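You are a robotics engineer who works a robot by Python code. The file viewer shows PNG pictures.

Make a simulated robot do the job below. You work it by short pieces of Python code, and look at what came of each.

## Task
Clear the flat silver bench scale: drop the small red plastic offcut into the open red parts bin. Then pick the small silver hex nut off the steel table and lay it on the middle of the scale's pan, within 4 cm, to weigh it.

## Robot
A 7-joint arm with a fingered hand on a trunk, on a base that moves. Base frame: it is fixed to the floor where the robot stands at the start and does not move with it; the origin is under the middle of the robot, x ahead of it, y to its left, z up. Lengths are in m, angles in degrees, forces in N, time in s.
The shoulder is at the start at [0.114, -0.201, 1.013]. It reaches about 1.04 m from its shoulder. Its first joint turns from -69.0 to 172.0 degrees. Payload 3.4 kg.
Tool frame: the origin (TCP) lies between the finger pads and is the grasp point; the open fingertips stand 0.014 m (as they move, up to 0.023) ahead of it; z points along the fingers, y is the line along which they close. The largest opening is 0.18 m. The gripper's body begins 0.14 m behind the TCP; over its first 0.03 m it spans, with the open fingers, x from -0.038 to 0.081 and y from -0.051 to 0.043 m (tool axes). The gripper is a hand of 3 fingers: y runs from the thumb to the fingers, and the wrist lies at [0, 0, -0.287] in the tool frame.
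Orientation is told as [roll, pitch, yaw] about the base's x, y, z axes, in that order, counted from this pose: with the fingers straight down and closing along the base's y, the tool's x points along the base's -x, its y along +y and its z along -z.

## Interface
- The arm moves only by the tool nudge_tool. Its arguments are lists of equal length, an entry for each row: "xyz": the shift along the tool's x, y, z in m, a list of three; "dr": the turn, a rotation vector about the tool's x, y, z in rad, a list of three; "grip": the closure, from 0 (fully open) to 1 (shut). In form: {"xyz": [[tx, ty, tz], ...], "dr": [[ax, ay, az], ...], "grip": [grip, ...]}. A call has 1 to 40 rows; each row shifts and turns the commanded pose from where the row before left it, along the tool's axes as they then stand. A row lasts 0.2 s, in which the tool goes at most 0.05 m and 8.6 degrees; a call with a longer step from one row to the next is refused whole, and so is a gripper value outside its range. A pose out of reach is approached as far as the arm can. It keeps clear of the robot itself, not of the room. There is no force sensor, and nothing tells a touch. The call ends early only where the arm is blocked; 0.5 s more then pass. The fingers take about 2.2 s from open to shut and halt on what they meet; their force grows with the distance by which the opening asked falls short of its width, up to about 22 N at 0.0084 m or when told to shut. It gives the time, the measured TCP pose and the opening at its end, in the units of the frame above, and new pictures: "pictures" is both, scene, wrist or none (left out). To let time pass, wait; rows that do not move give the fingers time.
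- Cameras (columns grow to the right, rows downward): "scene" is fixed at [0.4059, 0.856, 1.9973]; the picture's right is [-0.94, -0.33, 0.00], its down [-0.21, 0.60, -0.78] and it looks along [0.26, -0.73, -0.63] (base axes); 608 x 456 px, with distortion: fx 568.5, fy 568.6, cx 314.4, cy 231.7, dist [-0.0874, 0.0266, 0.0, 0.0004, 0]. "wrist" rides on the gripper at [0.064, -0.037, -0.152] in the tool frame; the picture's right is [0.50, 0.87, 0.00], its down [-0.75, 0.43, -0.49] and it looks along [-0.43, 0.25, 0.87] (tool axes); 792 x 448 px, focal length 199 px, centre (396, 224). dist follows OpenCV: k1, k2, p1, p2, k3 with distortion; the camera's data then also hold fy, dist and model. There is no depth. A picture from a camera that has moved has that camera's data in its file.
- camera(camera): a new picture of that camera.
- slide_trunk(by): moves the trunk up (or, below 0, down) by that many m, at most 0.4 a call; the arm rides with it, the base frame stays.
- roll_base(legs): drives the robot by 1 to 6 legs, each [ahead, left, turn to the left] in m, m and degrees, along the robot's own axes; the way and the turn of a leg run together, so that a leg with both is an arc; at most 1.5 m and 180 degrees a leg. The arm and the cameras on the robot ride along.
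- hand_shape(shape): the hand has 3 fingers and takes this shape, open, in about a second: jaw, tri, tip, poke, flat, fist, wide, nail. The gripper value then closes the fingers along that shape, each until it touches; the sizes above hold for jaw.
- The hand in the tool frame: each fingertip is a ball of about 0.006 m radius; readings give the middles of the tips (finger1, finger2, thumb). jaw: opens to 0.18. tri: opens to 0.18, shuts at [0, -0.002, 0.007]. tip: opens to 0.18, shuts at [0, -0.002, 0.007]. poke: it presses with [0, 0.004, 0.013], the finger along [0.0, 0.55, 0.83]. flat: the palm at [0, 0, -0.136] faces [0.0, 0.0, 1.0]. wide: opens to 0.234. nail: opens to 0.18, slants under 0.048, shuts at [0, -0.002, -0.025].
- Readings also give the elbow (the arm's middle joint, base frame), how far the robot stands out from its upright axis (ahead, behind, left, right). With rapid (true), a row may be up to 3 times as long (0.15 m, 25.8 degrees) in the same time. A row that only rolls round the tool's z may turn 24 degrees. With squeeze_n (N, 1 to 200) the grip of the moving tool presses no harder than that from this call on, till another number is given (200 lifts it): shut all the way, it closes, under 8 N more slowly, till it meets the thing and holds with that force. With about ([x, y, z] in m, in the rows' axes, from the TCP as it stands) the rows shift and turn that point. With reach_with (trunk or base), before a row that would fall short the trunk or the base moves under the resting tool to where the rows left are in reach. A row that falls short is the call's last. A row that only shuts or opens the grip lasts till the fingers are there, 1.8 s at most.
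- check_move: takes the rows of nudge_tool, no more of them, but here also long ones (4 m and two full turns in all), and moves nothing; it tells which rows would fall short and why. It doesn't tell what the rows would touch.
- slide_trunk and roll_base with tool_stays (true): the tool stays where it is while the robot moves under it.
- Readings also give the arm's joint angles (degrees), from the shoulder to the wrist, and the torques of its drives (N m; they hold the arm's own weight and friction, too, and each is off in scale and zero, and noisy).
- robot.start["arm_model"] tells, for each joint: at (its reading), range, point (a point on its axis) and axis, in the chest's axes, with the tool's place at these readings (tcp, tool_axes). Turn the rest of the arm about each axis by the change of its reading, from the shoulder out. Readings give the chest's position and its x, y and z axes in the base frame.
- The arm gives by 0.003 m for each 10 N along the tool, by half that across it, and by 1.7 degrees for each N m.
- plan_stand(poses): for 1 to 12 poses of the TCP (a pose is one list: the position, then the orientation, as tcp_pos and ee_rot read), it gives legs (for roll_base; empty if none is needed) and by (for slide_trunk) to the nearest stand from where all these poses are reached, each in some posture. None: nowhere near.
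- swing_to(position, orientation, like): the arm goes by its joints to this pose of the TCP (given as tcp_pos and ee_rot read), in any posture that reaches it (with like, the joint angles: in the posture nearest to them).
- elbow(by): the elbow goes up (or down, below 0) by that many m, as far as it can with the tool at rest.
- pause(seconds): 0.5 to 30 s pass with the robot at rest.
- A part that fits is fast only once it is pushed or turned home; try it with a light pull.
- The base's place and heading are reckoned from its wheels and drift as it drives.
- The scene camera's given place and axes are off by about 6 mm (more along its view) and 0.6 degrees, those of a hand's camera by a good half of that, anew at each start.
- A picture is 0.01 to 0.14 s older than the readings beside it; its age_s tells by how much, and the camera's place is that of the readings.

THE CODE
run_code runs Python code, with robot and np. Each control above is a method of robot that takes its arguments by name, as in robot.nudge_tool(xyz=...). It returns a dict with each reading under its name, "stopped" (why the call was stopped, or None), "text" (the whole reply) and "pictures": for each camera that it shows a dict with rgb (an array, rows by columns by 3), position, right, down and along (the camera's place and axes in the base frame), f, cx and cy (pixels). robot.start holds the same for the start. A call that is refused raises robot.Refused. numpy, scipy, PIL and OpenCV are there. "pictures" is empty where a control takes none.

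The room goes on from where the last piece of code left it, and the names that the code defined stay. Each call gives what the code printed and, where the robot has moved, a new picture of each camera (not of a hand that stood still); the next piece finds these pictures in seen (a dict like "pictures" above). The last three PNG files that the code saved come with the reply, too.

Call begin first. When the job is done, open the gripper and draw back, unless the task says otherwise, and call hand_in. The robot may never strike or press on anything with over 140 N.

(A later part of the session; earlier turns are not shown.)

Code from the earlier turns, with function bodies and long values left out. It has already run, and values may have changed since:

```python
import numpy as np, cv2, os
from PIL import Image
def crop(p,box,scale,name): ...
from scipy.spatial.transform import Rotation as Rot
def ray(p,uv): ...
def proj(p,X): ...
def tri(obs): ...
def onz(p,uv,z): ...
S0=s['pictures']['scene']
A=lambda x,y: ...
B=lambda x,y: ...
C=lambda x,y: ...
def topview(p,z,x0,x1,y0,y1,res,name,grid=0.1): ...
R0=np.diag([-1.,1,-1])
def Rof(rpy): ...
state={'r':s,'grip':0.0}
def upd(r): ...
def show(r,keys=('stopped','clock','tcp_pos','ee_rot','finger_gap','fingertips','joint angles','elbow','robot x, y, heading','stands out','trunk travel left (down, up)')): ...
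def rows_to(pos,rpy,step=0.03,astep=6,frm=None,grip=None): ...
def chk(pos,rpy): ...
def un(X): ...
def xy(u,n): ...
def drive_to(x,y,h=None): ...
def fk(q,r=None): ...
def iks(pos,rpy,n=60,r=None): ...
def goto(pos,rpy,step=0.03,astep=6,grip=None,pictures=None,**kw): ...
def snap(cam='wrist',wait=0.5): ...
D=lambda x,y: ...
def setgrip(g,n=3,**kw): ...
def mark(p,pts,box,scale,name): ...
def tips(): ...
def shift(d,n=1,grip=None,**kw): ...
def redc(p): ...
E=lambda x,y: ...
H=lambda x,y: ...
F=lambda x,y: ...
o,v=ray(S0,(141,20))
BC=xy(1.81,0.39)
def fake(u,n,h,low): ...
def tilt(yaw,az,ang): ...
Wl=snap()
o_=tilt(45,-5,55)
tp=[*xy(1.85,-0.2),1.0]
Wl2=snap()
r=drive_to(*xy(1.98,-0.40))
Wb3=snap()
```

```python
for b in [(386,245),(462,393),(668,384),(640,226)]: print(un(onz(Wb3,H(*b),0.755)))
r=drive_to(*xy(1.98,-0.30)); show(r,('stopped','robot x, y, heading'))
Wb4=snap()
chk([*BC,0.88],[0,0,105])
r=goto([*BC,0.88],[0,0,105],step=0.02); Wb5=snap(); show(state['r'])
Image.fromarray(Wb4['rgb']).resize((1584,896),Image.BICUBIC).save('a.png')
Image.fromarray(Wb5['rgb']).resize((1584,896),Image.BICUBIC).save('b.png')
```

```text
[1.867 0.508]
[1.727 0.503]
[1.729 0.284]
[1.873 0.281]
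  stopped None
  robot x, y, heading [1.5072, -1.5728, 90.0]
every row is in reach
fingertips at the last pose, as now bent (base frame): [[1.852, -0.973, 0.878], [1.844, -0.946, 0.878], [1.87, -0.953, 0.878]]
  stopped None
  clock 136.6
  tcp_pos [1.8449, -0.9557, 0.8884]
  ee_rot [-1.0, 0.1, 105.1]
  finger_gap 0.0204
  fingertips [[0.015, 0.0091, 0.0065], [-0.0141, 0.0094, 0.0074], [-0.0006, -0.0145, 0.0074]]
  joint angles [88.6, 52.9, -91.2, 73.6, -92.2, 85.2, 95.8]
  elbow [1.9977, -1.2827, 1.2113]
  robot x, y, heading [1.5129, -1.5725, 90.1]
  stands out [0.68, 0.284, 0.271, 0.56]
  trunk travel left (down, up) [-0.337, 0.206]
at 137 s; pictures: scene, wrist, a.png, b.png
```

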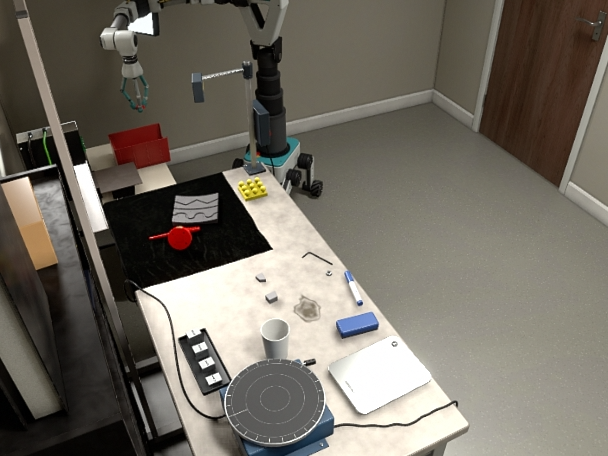

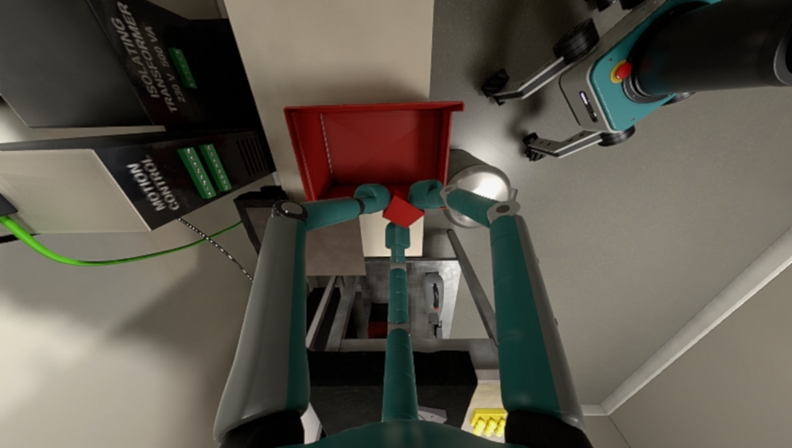

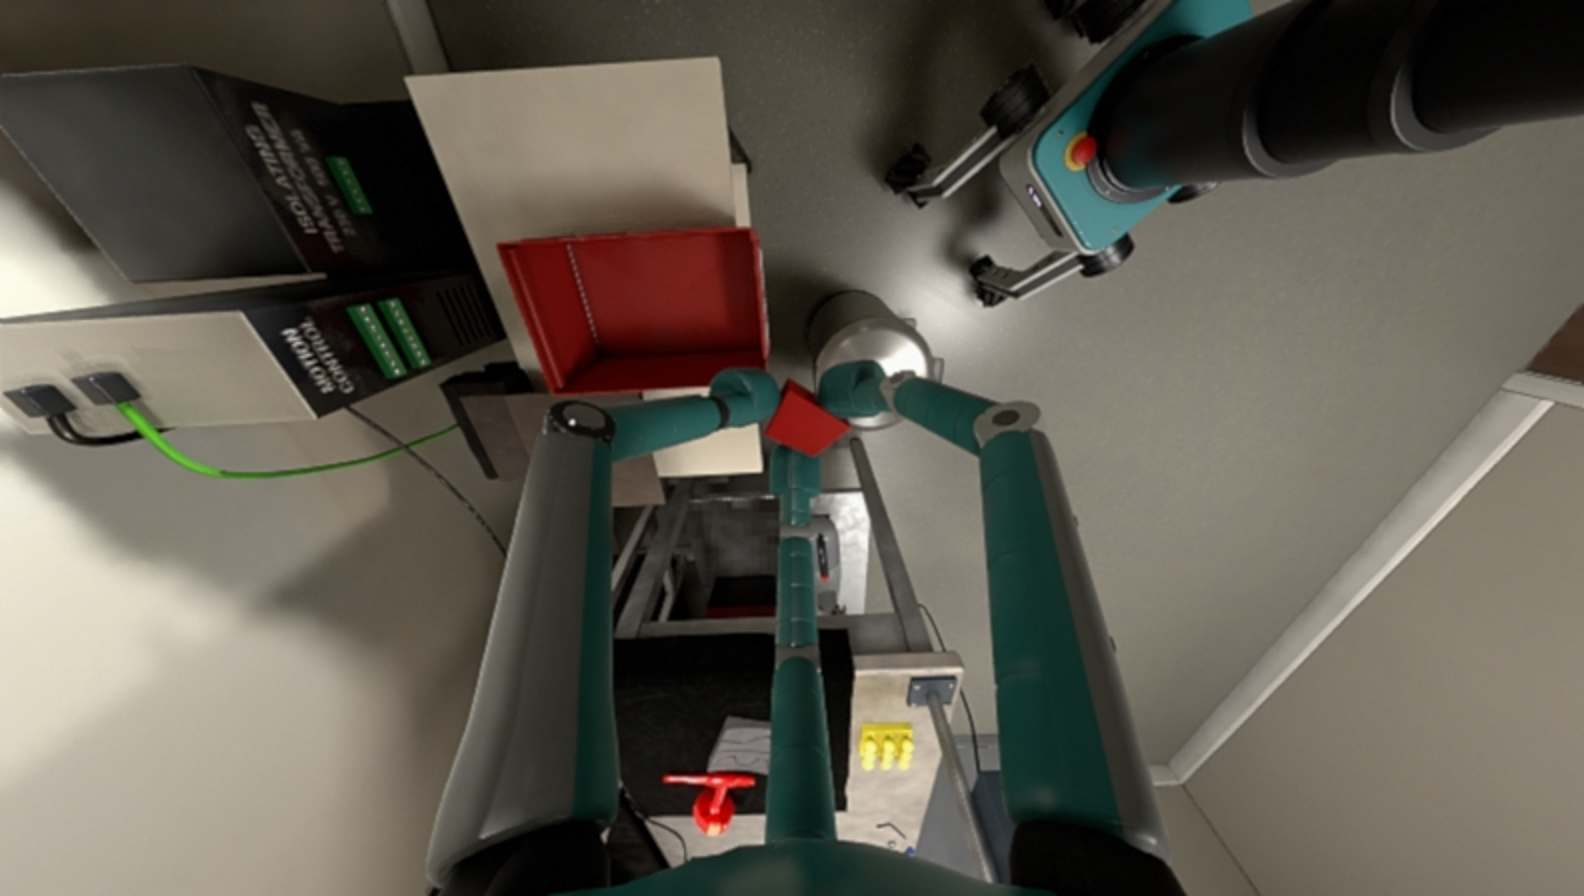

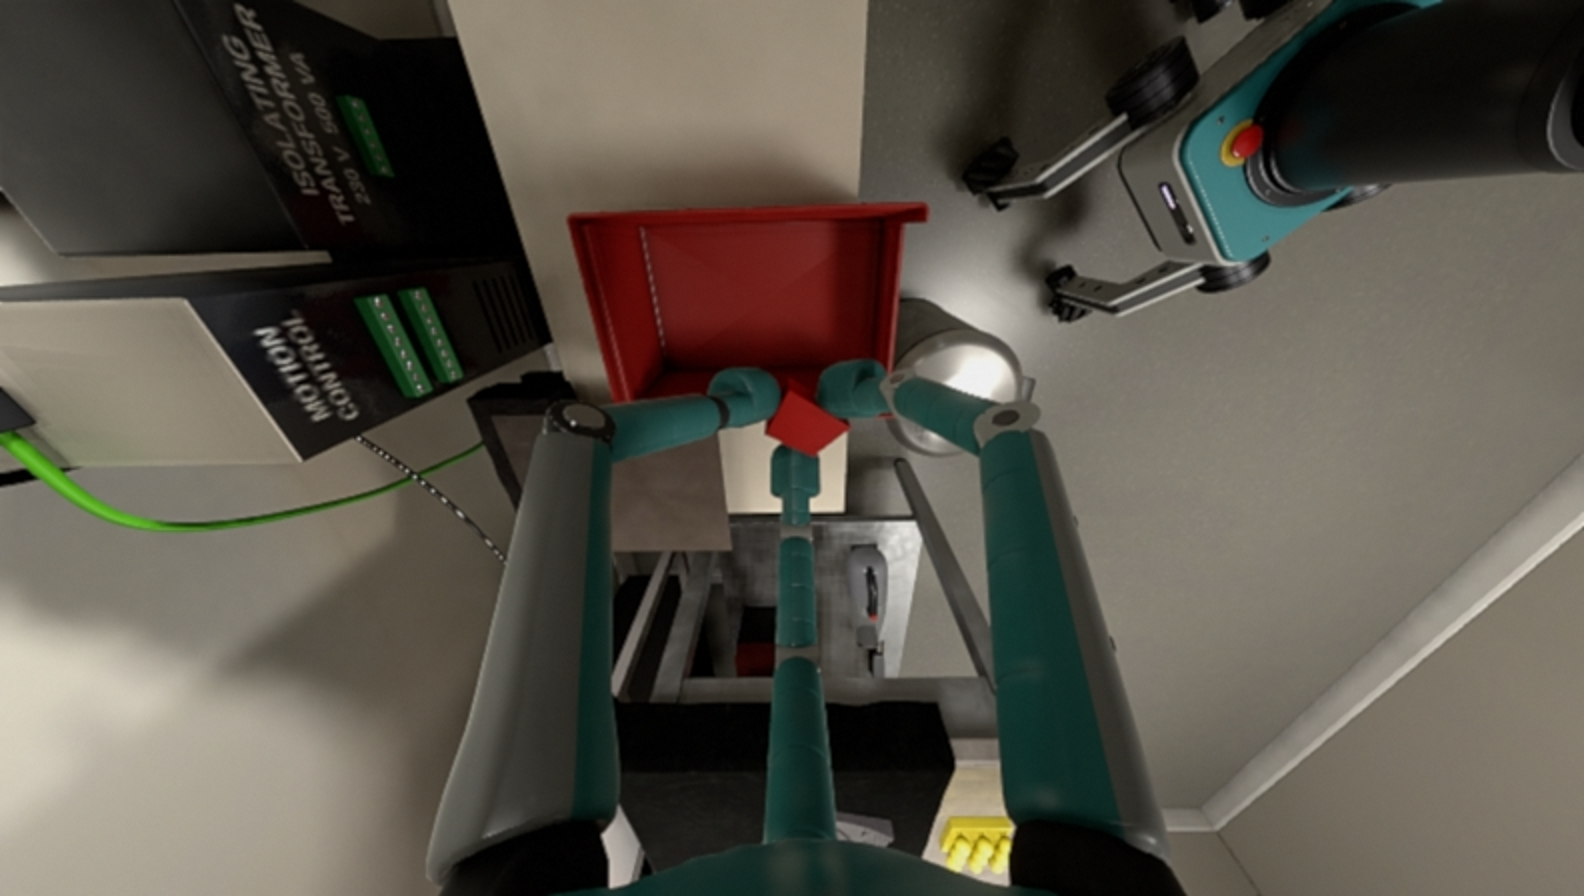

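```python
print(r['text'])
r2=upd(robot.pause(seconds=1)); print(r2['text'])
print('lamp',tri([(S0,(141,20)),(Wl2,H(521,258))]))
print('Wb4 cam',Wb4['position'],Wb4['along'],'Wb3',Wb3['position'],Wb3['along'])
print([ (un(p),p[2].round(2)) for p in fk(r2['joint angles'])[2]])
Sx=snap('scene',0); crop(Sx,(60,0,360,200),4,'a.png')
for b in [(568,216),(928,205),(622,405)]: print(un(onz(Wb5,H(*b),0.755)))
```

```text
clock: 136.1
tcp_pos: [1.8553, -0.9579, 0.8849]
ee_rot: [-0.6, 0.0, 105.0]
finger_gap: 0.0204
shape: tip
fingertips: [[0.015, 0.0091, 0.0065], [-0.0141, 0.0094, 0.0074], [-0.0006, -0.0145, 0.0074]]
joint angles: [88.5, 53.1, -91.1, 73.5, -92.2, 85.1, 95.6]
joint torques: [23.5, -1.29, 7.36, 0.5, 0.99, -0.16, 0.0]
elbow: [1.999, -1.2834, 1.2112]
joints allow a turn about the tool's z of: [70.0, -260.0]
trunk travel left (down, up): [-0.337, 0.206]
robot x, y, heading: [1.5126, -1.5707, 90.1]
stands out: [0.679, 0.285, 0.271, 0.567]
chest position: [1.5213, -1.5534, 1.2287]
chest axes: [[-0.0016, 0.9988, -0.0482], [-1.0, -0.0012, 0.008], [0.0079, 0.0482, 0.9988]]
clock: 137.6
tcp_pos: [1.85, -0.9563, 0.8876]
ee_rot: [-0.7, 0.0, 105.2]
finger_gap: 0.0204
shape: tip
fingertips: [[0.015, 0.0091, 0.0065], [-0.0141, 0.0094, 0.0074], [-0.0006, -0.0145, 0.0074]]
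joint angles: [88.5, 52.9, -91.2, 73.6, -92.2, 85.2, 95.7]
joint torques: [22.3, 0.14, 7.54, -0.6, 1.16, -0.27, -0.04]
elbow: [1.998, -1.2776, 1.2092]
trunk travel left (down, up): [-0.337, 0.206]
robot x, y, heading: [1.5082, -1.5682, 90.0]
stands out: [0.68, 0.284, 0.271, 0.563]
chest position: [1.5142, -1.5532, 1.2297]
chest axes: [[-0.0016, 0.9988, -0.0482], [-1.0, -0.0013, 0.0044], [0.0043, 0.0482, 0.9988]]
lamp (array([ 2.2024, -1.5766,  1.0317]), [0.0045, 0.0045])
Wb4 cam [ 1.8362 -1.1057  1.1487] [-0.3522  0.3563 -0.8654] Wb3 [ 1.7495 -1.1729  1.1509] [-0.3448  0.3582 -0.8676]
[(array([ 2.045, -0.191]), np.float64(1.23)), (array([ 2.098, -0.138]), np.float64(1.23)), (array([ 2.116, -0.024]), np.float64(1.22)), (array([2.124, 0.246]), np.float64(1.21)), (array([2.035, 0.323]), np.float64(1.2)), (array([1.789, 0.364]), np.float64(1.18)), (array([1.79 , 0.365]), np.float64(1.12))]
[1.873 0.512]
[1.876 0.291]
[1.747 0.506]
at 138 s; pictures: scene, wrist, a.png
```

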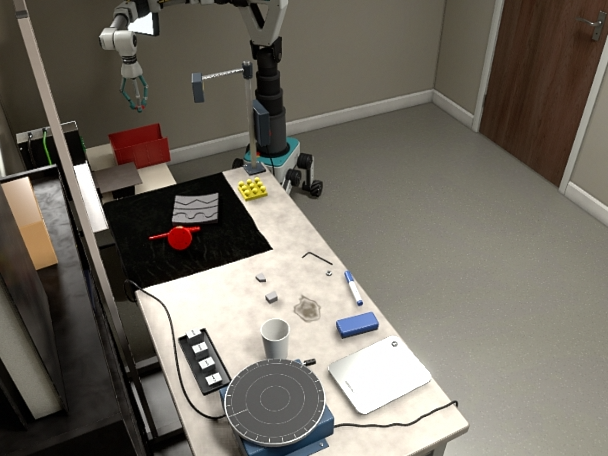

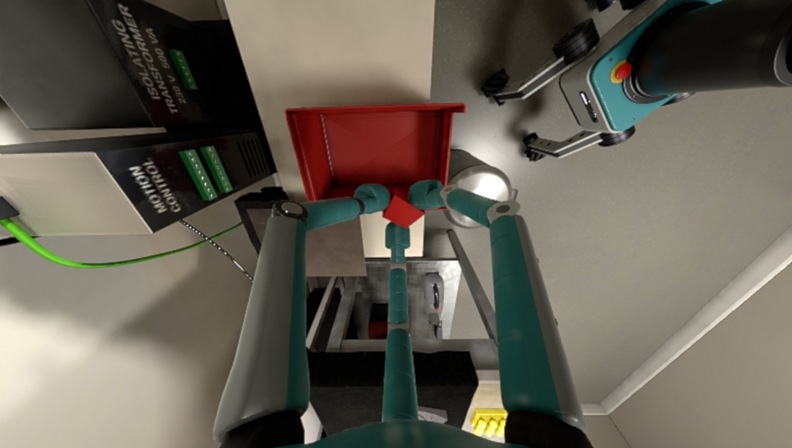

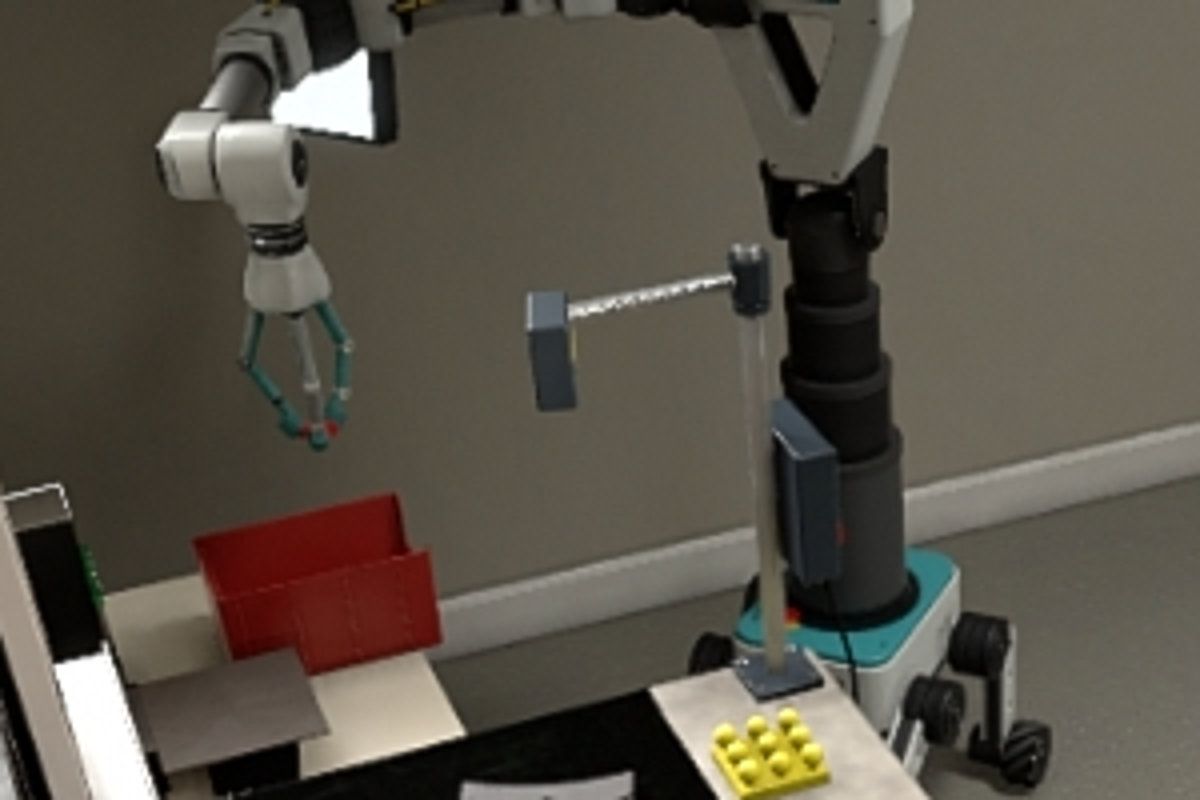

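```python
def settle(n=8):
    last=np.array(state['r']['tcp_pos'])
    for i in range(n):
        r=upd(robot.pause(seconds=1.0)); p=np.array(r['tcp_pos']); d=np.linalg.norm(p-last); last=p
        if d<0.0004: break
    print('settled after',i+1,p,r['ee_rot'],r['robot x, y, heading']); return r
settle()
BC=xy(1.81,0.41)
r=goto([*BC,0.82],[0,0,135.7],step=0.015,astep=4); settle()
Wb6=snap(); show(state['r'])
mark(Wb6,[[*xy(u,n),0.755] for u in (1.742,1.878) for n in (0.285,0.51)]+[[*state['r']['tcp_pos'][:2],z] for z in (0.755,0.635)],(0,0,792,448),2,'a.png')
```

```text
settled after 2 [ 1.8503 -0.9563  0.8875] [-0.7, 0.0, 105.2] [1.5083, -1.5682, 90.0]
settled after 2 [ 1.8933 -0.9416  0.8175] [0.1, 0.3, 135.6] [1.5083, -1.5682, 90.0]
  stopped None
  clock 145.1
  tcp_pos [1.8933, -0.9416, 0.8175]
  ee_rot [0.1, 0.3, 135.6]
  finger_gap 0.0204
  fingertips [[0.015, 0.0091, 0.0065], [-0.0141, 0.0094, 0.0074], [-0.0006, -0.0145, 0.0074]]
  joint angles [83.5, 52.3, -91.6, 64.5, -91.8, 79.5, 57.0]
  elbow [1.991, -1.2811, 1.175]
  robot x, y, heading [1.5083, -1.5682, 90.0]
  stands out [0.687, 0.284, 0.271, 0.561]
  trunk travel left (down, up) [-0.328, 0.215]
at 145 s; pictures: scene, wrist, a.png
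```

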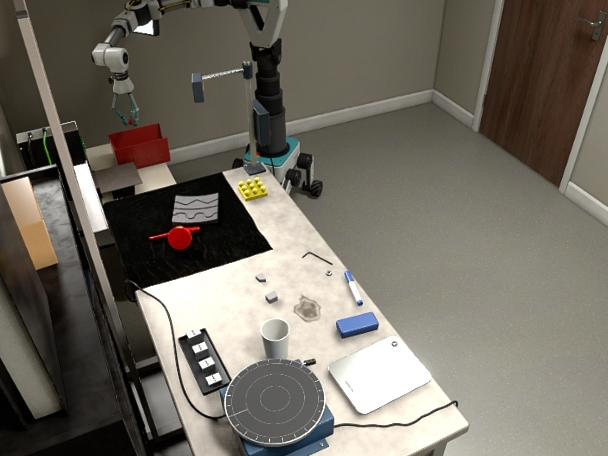

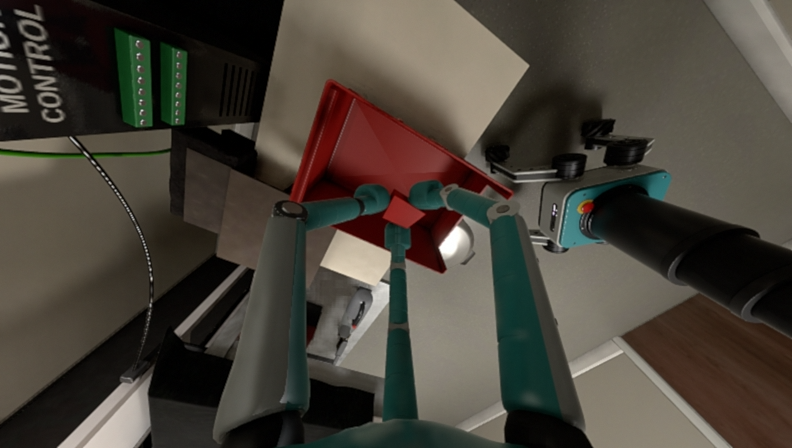

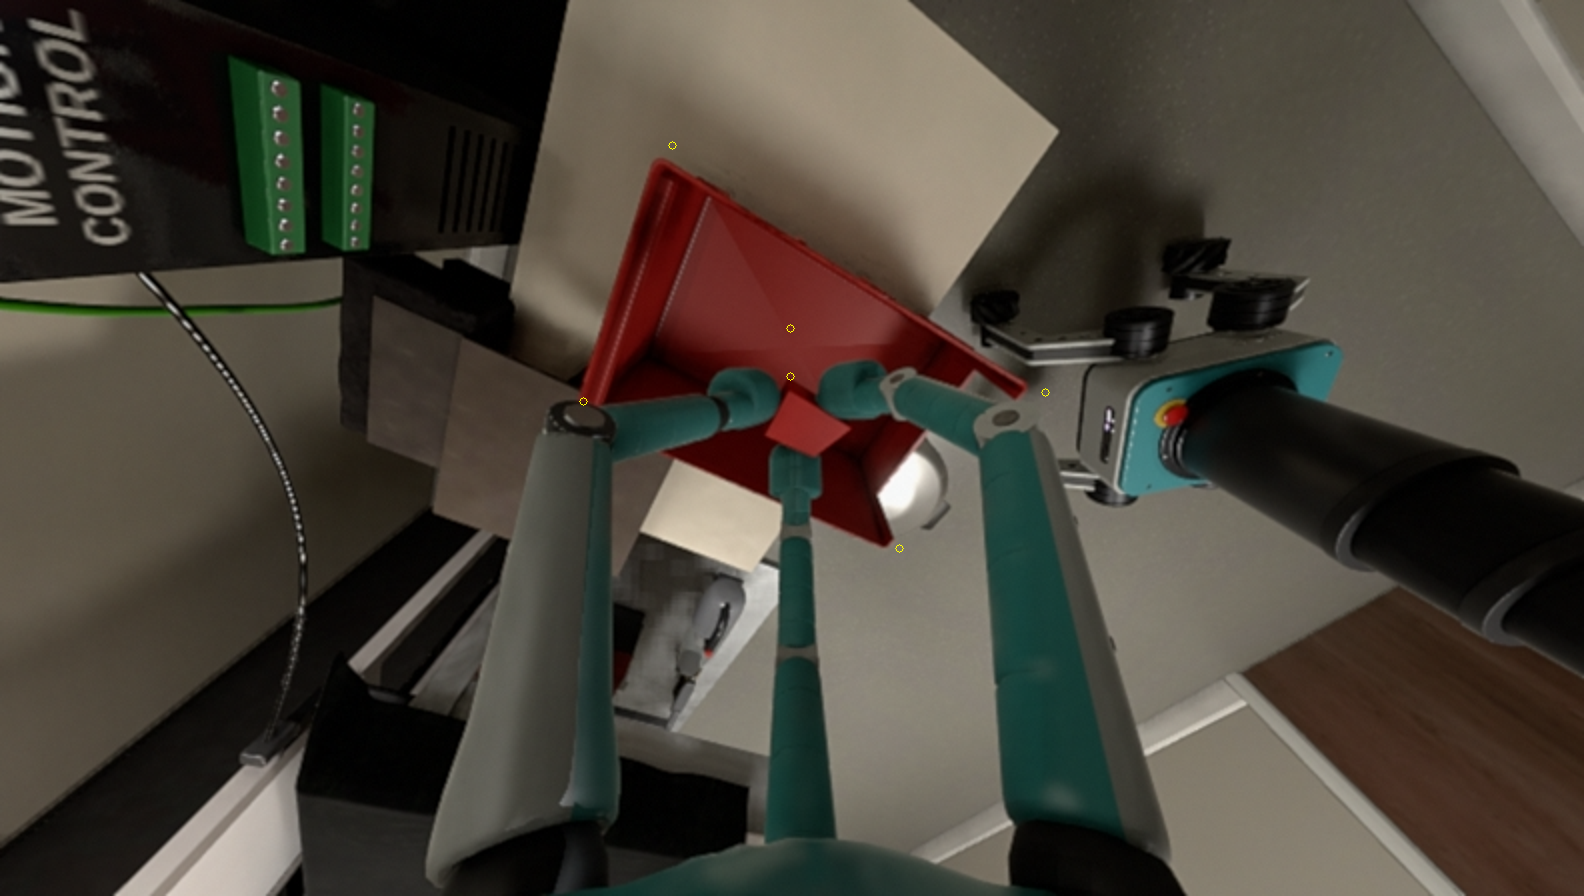

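```python
for b in [(660,159),(1027,388),(890,546),(582,392)]: print(un(onz(Wb6,H(*b),0.748)))
r=goto([*xy(1.808,0.405),0.76],[0,0,135.7],step=0.01); settle()
r=goto([*xy(1.808,0.405),0.712],[0,0,135.7],step=0.008); settle()
Wb7=snap(); Sx=snap('scene',0); crop(Sx,(70,70,200,190),7,'a.png')
```

```text
[1.871 0.515]
[1.874 0.291]
[1.736 0.287]
[1.743 0.515]
settled after 1 [ 1.8829 -0.946   0.7592] [0.0, -0.1, 135.6] [1.5083, -1.5682, 90.0]
settled after 2 [ 1.8808 -0.9433  0.7131] [0.0, -0.1, 135.6] [1.5083, -1.5682, 90.0]
at 152 s; pictures: scene, wrist, a.png
```

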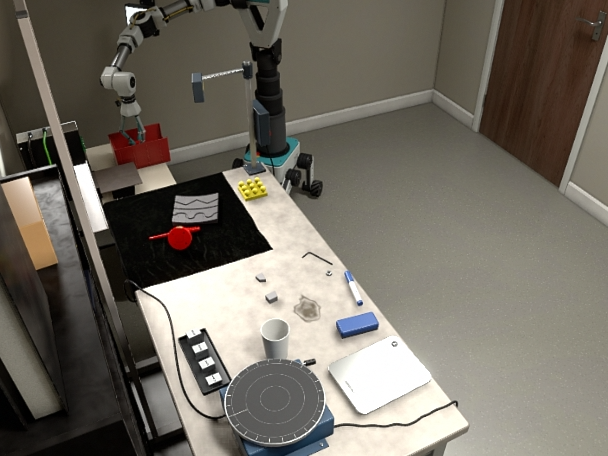

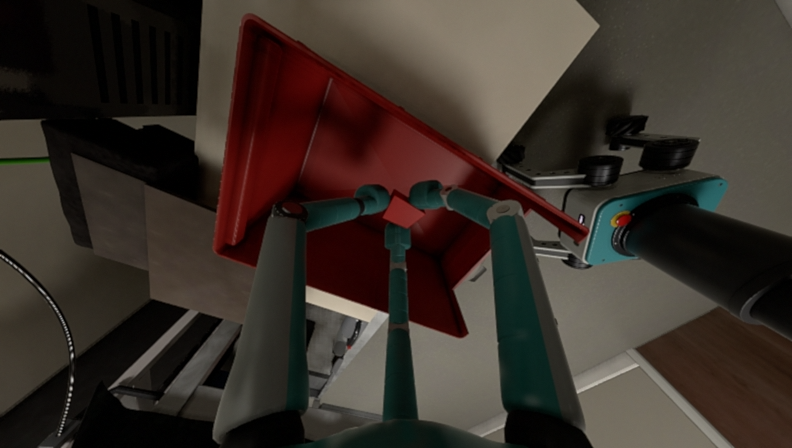

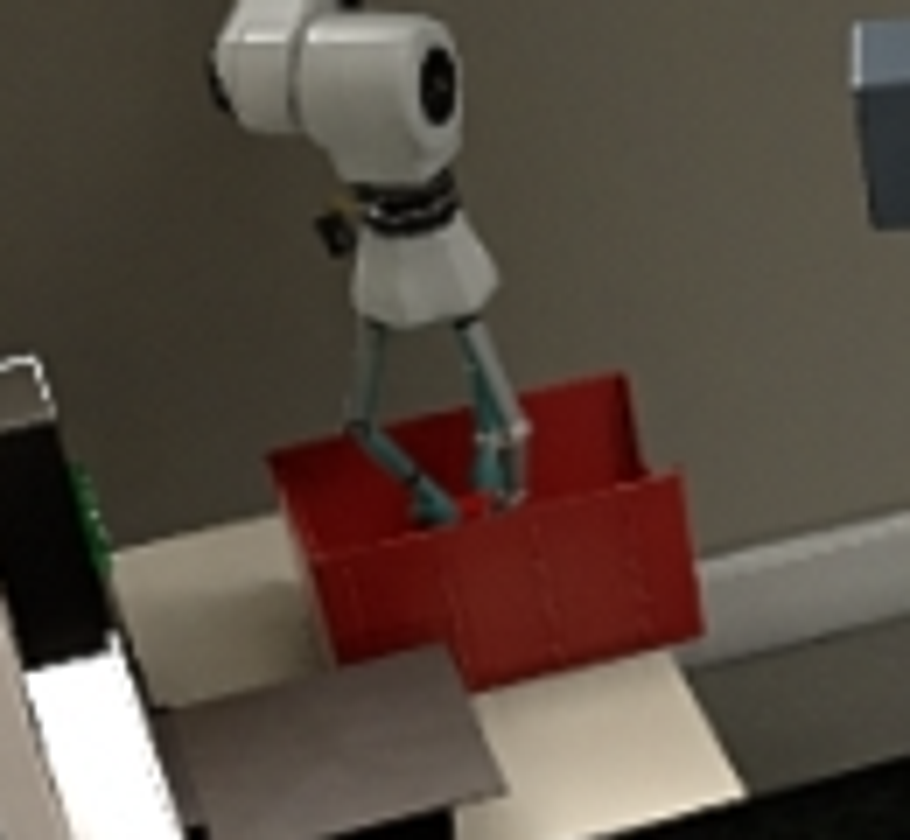

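```python
r=setgrip(0.76,n=6); Wb8=snap(wait=1)
r=shift([0,0,0.17],12); settle(); Wb9=snap()
def bright(p,g=0.6): 
    q=dict(p); q['rgb']=(255*(p['rgb']/255.)**g).astype(np.uint8); return q
crop(bright(Wb8),(260,60,540,300),4,'a.png'); crop(bright(Wb9),(260,60,540,300),4,'b.png')
```

```text
grip 0.76 0.0434 [[0.0235, 0.0142, 0.0074], [-0.0238, 0.0137, 0.0084], [0.0002, -0.0285, 0.0073]] None
settled after 1 [ 1.8805 -0.9439  0.883 ] [0.0, -0.1, 136.0] [1.5083, -1.5682, 90.0]
at 159 s; pictures: scene, wrist, a.png, b.png
```

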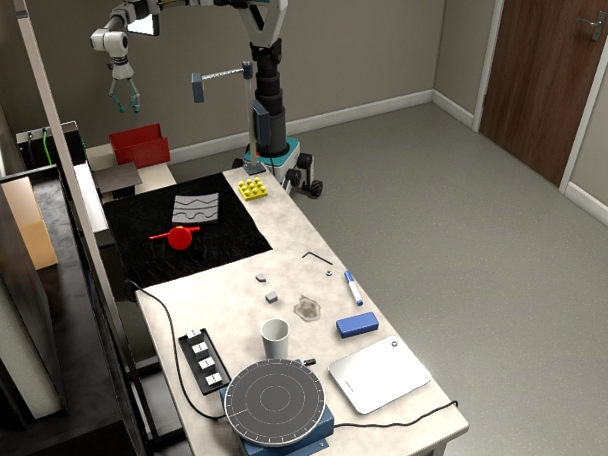

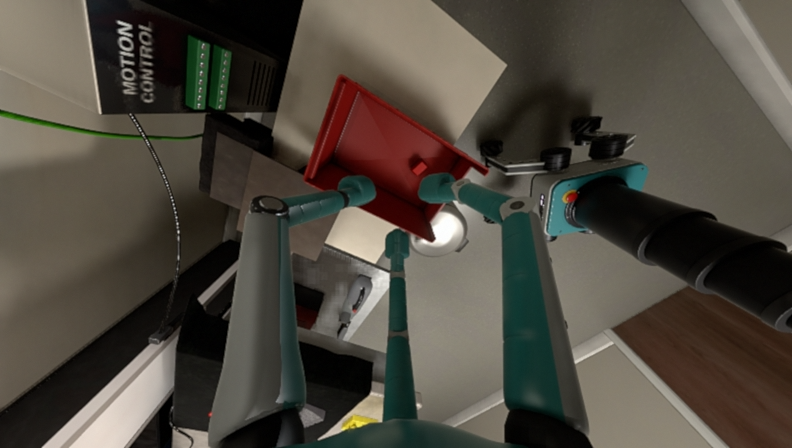

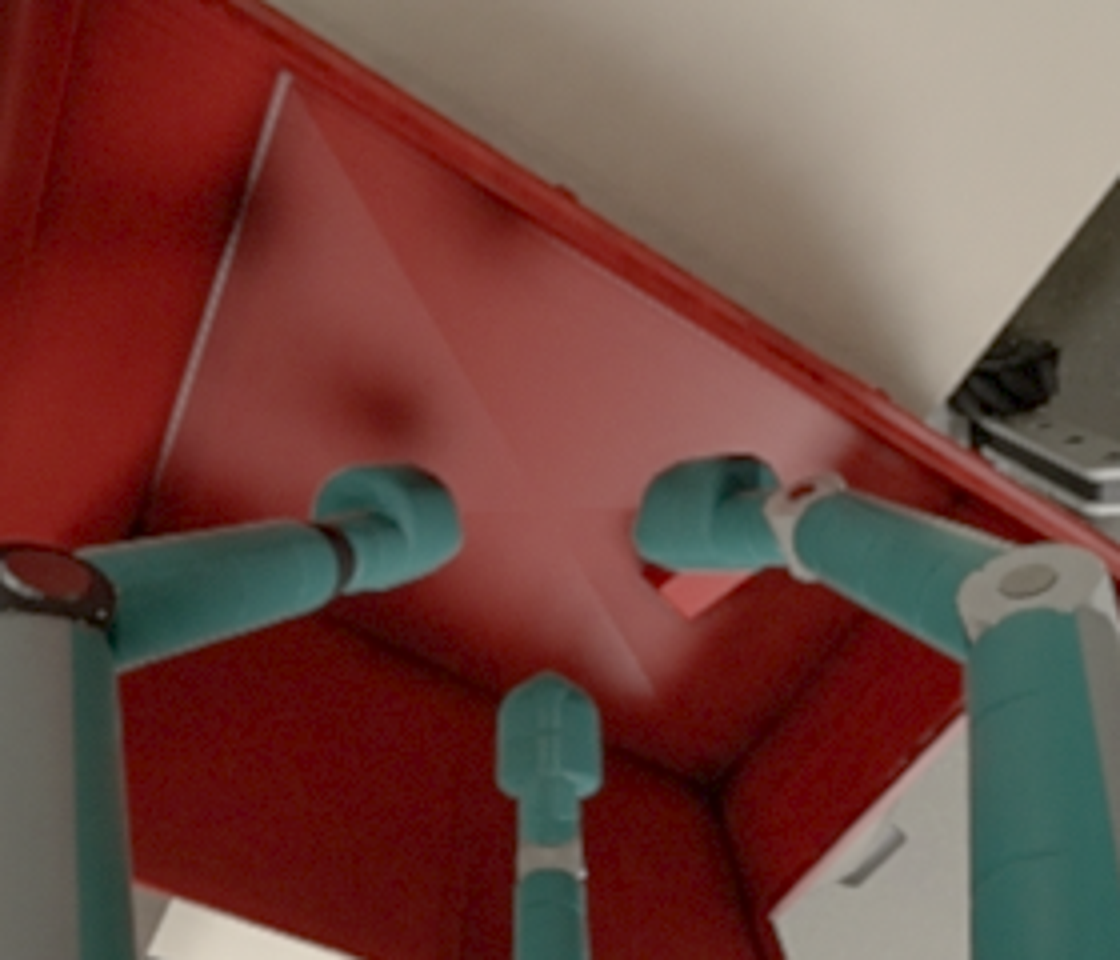

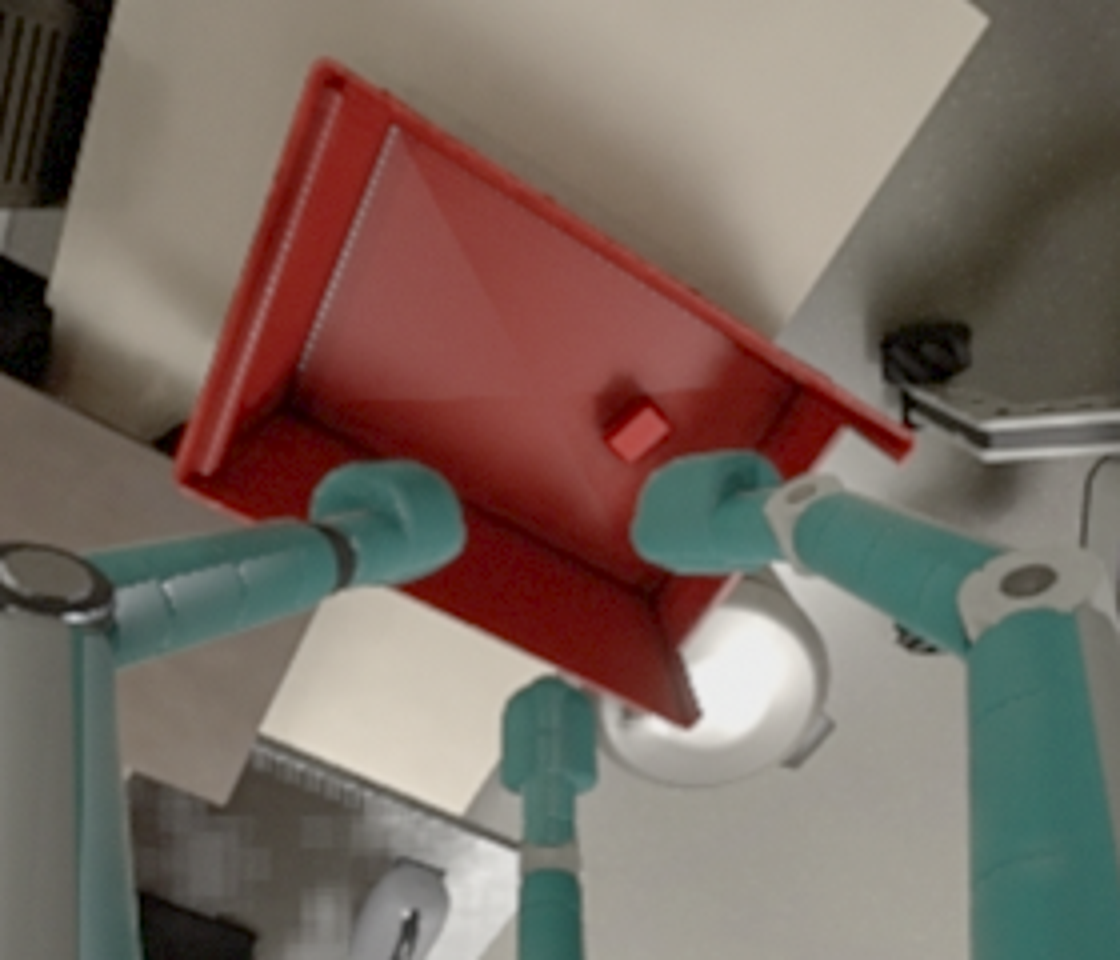

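```python
r=shift([0,0,0.16],8)
r=goto([1.5083+0.27,-1.5682+0.43,1.08],[0,0,135],step=0.025); show(r,('stopped','tcp_pos','stands out','elbow'))
r=drive_to(*xy(1.85,-0.75)); show(r,('stopped','robot x, y, heading'))
r=upd(robot.roll_base(legs=[[0,0,45.7-r['robot x, y, heading'][2]]])); show(r,('stopped','robot x, y, heading','stands out'))
r=drive_to(*xy(0.22,-0.75),45.7); show(r)
```

```text
stopped None
  tcp_pos [1.777, -1.1401, 1.0759]
  stands out [0.535, 0.284, 0.271, 0.617]
  elbow [2.0451, -1.3471, 1.2671]
  stopped None
  robot x, y, heading [1.1, -1.8004, 89.1]
  stopped None
  robot x, y, heading [1.1012, -1.801, 44.3]
  stands out [0.535, 0.278, 0.27, 0.614]
  stopped None
  clock 180.3
  tcp_pos [0.4369, -0.5585, 1.0738]
  ee_rot [0.3, 0.0, 91.2]
  finger_gap 0.0434
  fingertips [[0.0235, 0.0142, 0.0074], [-0.0238, 0.0137, 0.0084], [0.0002, -0.0285, 0.0073]]
  joint angles [106.2, 64.7, -83.6, 109.9, -78.3, 105.5, 92.3]
  elbow [0.4821, -0.8886, 1.2683]
  robot x, y, heading [-0.0567, -0.6823, 46.4]
  stands out [0.535, 0.287, 0.269, 0.622]
  trunk travel left (down, up) [-0.326, 0.217]
at 180 s; pictures: scene, wrist
```

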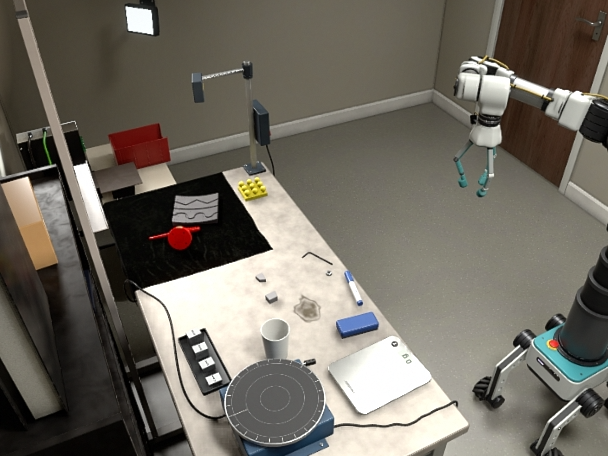

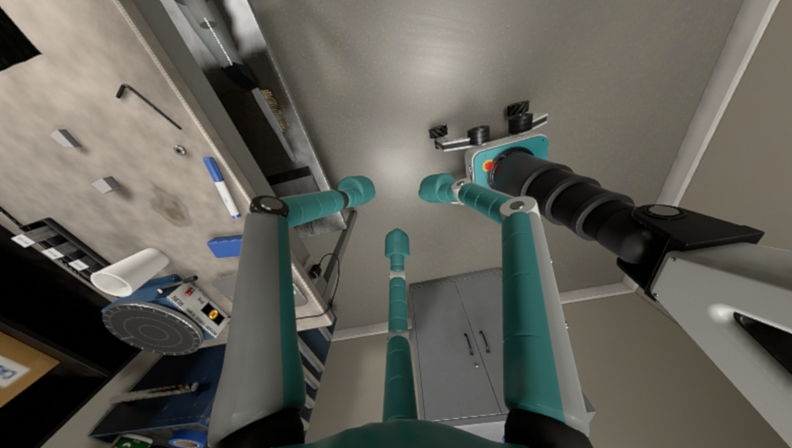

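```python
w=snap(); nut=onz(w,(179.5,150),0.803); print(nut,un(nut))
r=drive_to(*xy(0.22,-0.47)); settle()
r=upd(robot.hand_shape(shape='nail')); state['grip']=0; print(r['fingertips'])
r=goto([nut[0],nut[1],0.93],[0,0,135],step=0.025); settle(); show(state['r'])
Wn1=snap(); crop(Wn1,(300,100,500,300),5,'a.png')
for g in (0.6,0.7,0.75,0.8,0.85,0.9,0.95,1.0,0.85): setgrip(g,squeeze_n=200)
Wn2=snap(); crop(Wn2,(300,100,500,300),5,'b.png')
```

```text
[ 0.8079 -0.336   0.803 ] [0.614 0.09 ]
settled after 2 [ 0.6305 -0.3274  1.0764] [0.1, 0.1, 91.2] [0.1394, -0.455, 46.0]
[[0.0826, 0.0478, 0.0068], [-0.0814, 0.0474, 0.0074], [-0.0001, -0.0957, 0.0068]]
settled after 2 [ 0.8061 -0.337   0.9291] [0.0, 0.1, 134.8] [0.1394, -0.455, 46.0]
  stopped None
  clock 191.6
  tcp_pos [0.8061, -0.337, 0.9291]
  ee_rot [0.0, 0.1, 134.8]
  finger_gap 0.1794
  fingertips [[0.0842, 0.0477, 0.0068], [-0.0824, 0.0476, 0.0075], [-0.0001, -0.0957, 0.0068]]
  joint angles [91.3, 66.3, -87.5, 85.0, -91.3, 91.0, 20.2]
  elbow [0.6805, -0.6681, 1.2144]
  robot x, y, heading [0.1394, -0.455, 46.0]
  stands out [0.652, 0.282, 0.269, 0.614]
  trunk travel left (down, up) [-0.326, 0.217]
grip 0.6 0.072 [[0.0358, 0.0209, 0.0071], [-0.036, 0.021, 0.0066], [0.0009, -0.0424, 0.007]] None
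grip 0.7 0.0546 [[0.0275, 0.0157, -0.015], [-0.0276, 0.0163, -0.0161], [0.0, -0.0319, -0.0158]] None
grip 0.75 0.0447 [[0.0247, 0.0141, -0.0244], [-0.0244, 0.0151, -0.0247], [-0.0006, -0.0292, -0.0258]] None
grip 0.8 0.0348 [[0.0204, 0.0125, -0.0249], [-0.0212, 0.0126, -0.026], [0.0005, -0.0247, -0.0253]] None
grip 0.85 0.027 [[0.017, 0.0099, -0.0248], [-0.0177, 0.0104, -0.0248], [0.0004, -0.0203, -0.0248]] None
grip 0.9 0.0181 [[0.0133, 0.007, -0.0249], [-0.0129, 0.0061, -0.0248], [0.0004, -0.0158, -0.0251]] None
grip 0.95 0.0089 [[0.0088, 0.0046, -0.0252], [-0.0085, 0.0048, -0.0254], [0.0011, -0.0106, -0.025]] None
grip 1.0 0.0002 [[0.0046, 0.0019, -0.0265], [-0.0035, 0.0031, -0.0257], [-0.0002, -0.0042, -0.0269]] None
grip 0.85 0.0268 [[0.0175, 0.0097, -0.025], [-0.0171, 0.0099, -0.0247], [-0.0002, -0.0202, -0.0252]] None
at 205 s; pictures: scene, wrist, a.png, b.png
```

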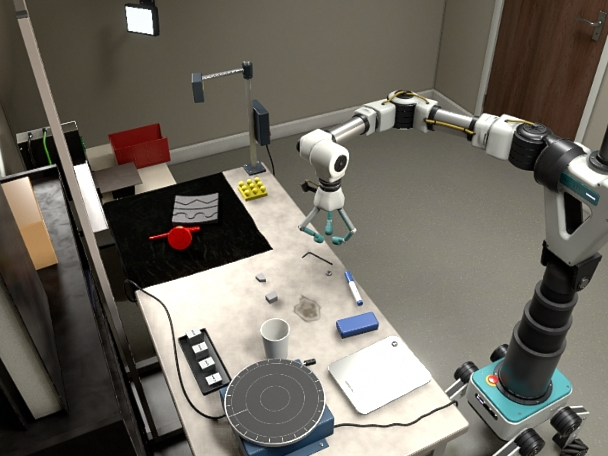

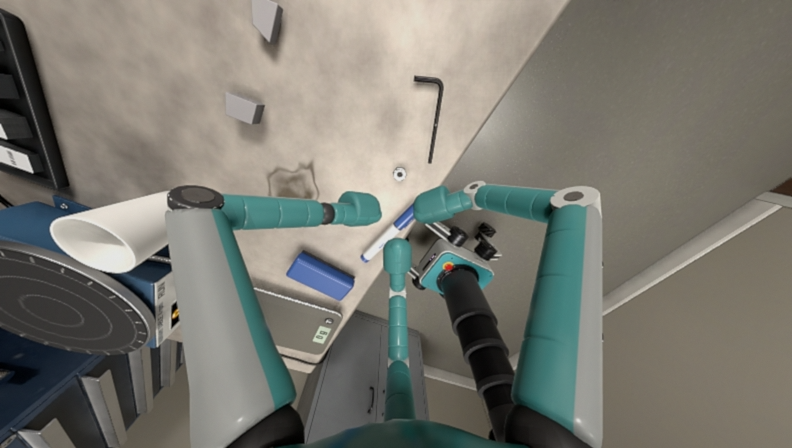

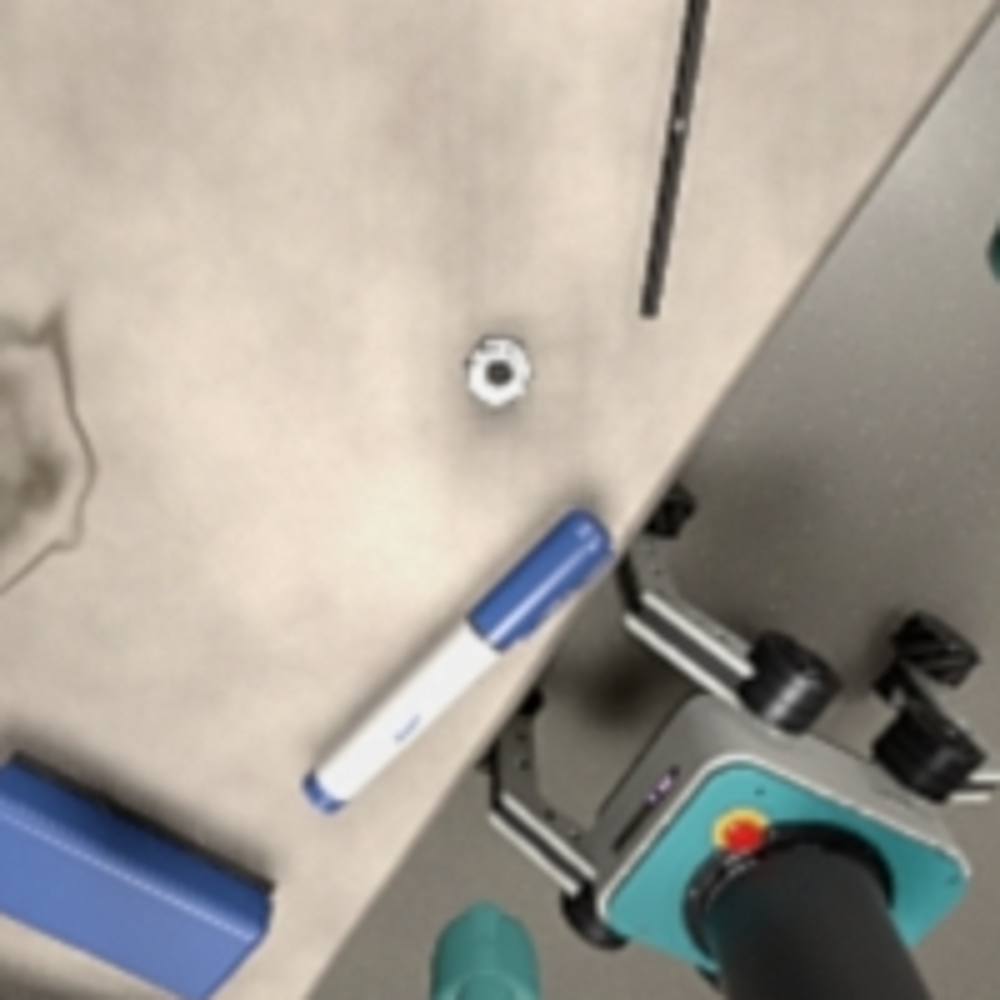

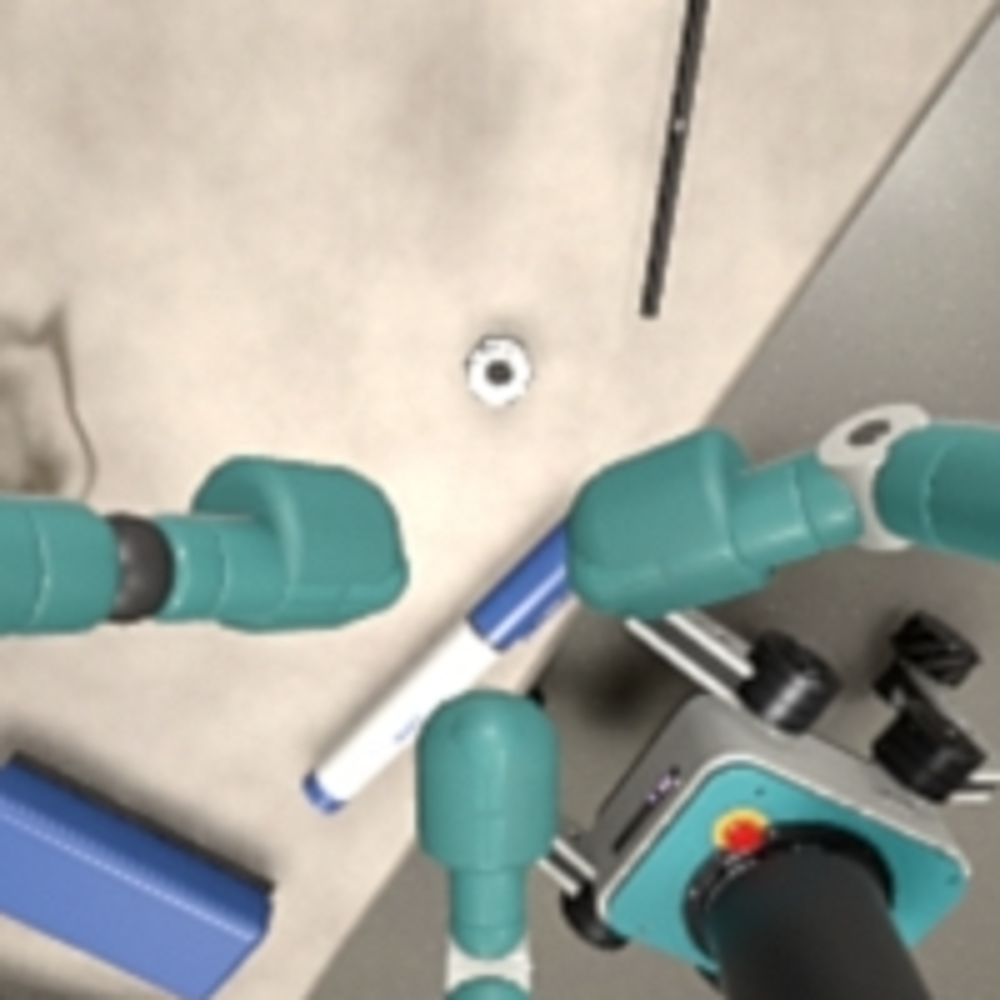

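```python
n0=onz(Wn1,(300+498/5-.5,100+373/5-.5),0.808); print(n0)
setgrip(0.76)
Vs=[]
for yaw in (165,105,45):
    r=goto([n0[0],n0[1],0.83],[0,0,yaw],step=0.015,astep=6); settle(); Vs.append(snap(wait=0))
ims=[np.array(Image.fromarray(v['rgb']).crop((368,170,428,230)).resize((480,480),Image.BICUBIC)) for v in Vs]
Image.fromarray(np.hstack(ims)).save('a.png'); show(state['r'])
```

```text
[ 0.8069 -0.341   0.808 ]
grip 0.76 0.0429 [[0.0252, 0.0142, -0.0244], [-0.0239, 0.014, -0.0238], [-0.0004, -0.0282, -0.0253]] None
settled after 1 [ 0.809  -0.3398  0.8295] [0.0, 0.1, 165.1] [0.1394, -0.455, 46.0]
settled after 1 [ 0.8042 -0.3413  0.8299] [0.0, 0.1, 105.2] [0.1394, -0.455, 46.0]
settled after 2 [ 0.8085 -0.3402  0.8308] [0.3, -0.4, 45.1] [0.1394, -0.455, 46.0]
  stopped None
  clock 217.6
  tcp_pos [0.8085, -0.3402, 0.8308]
  ee_rot [0.3, -0.4, 45.1]
  finger_gap 0.0429
  fingertips [[0.0252, 0.0142, -0.0244], [-0.0239, 0.014, -0.0238], [-0.0004, -0.0282, -0.0253]]
  joint angles [81.7, 66.0, -89.5, 83.2, -93.6, 79.4, 108.7]
  elbow [0.681, -0.6721, 1.1879]
  robot x, y, heading [0.1394, -0.455, 46.0]
  stands out [0.631, 0.282, 0.269, 0.613]
  trunk travel left (down, up) [-0.326, 0.217]
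at 218 s; pictures: scene, wrist, a.png
```

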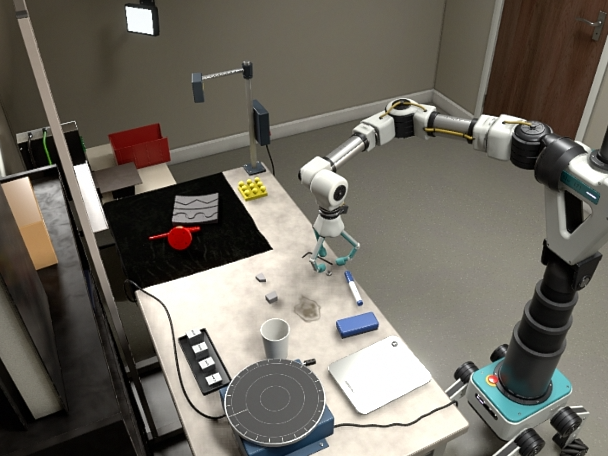

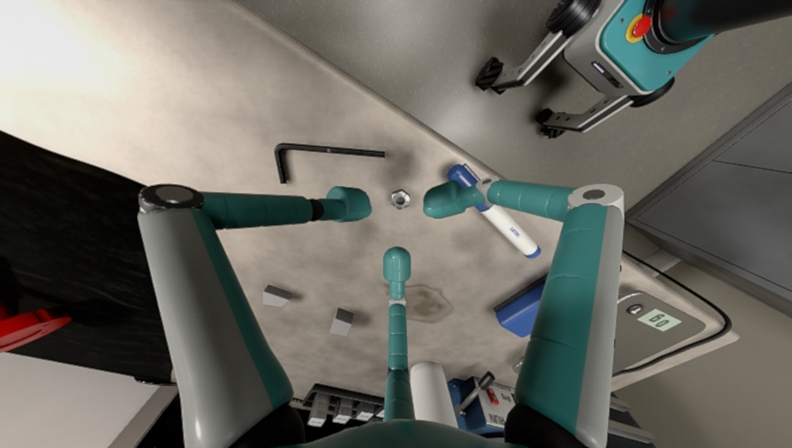

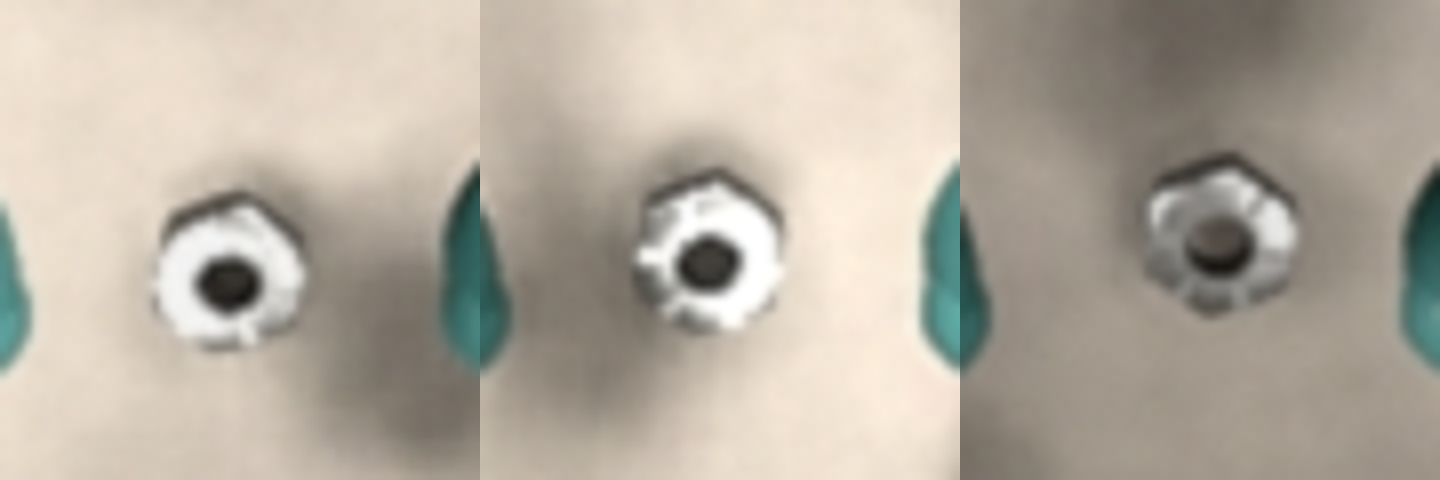

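```python
K=lambda x,y:(368+(x%480)/8-.5,170+y/8-.5)
X,e=tri([(Vs[0],K(229,284)),(Vs[1],K(709,262)),(Vs[2],K(1221,243))]); print('hole',X,e)
X2,e=tri([(Vs[0],K(229,284)),(Vs[1],K(709,262)),(Vs[2],K(1221,243)),(Wn1,(300+498/5-.5,100+373/5-.5))]); print('hole',X2,e)
for v,cs in zip(Vs,[[(240,191),(168,217),(298,236)],[(717,169),(645,197),(779,215)],[(1228,153),(1149,181),(1297,197)]]):
    P=[onz(v,K(*c),X[2]-0.007) for c in cs]
    for p in P: d=p[:2]-X[:2]; print(round(np.degrees(np.arctan2(d[1],d[0]))%60,1),np.linalg.norm(d).round(4),end=' | ')
    for j in (1,2): d=P[j]-P[0]; print('edge',round(np.degrees(np.arctan2(d[1],d[0]))%60,1),end=' ')
    print()
ims=[topview(v,0.800,0.76,0.92,-0.44,-0.28,0.00035,'b.png',0.02) for v in Vs]
Image.fromarray(np.hstack(ims)).save('b.png')
```

```text
hole [ 0.8038 -0.3411  0.8035] [0.0014, 0.0009, 0.0005]
hole [ 0.8042 -0.3409  0.803 ] [0.0011, 0.0014, 0.0008, 0.0013]
3.2 0.0106 | 58.1 0.0097 | 11.5 0.0104 | edge 5.9 edge 6.2 
6.3 0.0084 | 13.1 0.0088 | 0.1 0.0092 | edge 7.8 edge 7.1 
6.4 0.0085 | 14.6 0.0095 | 1.1 0.0102 | edge 5.7 edge 11.8
at 218 s; pictures: b.png
```

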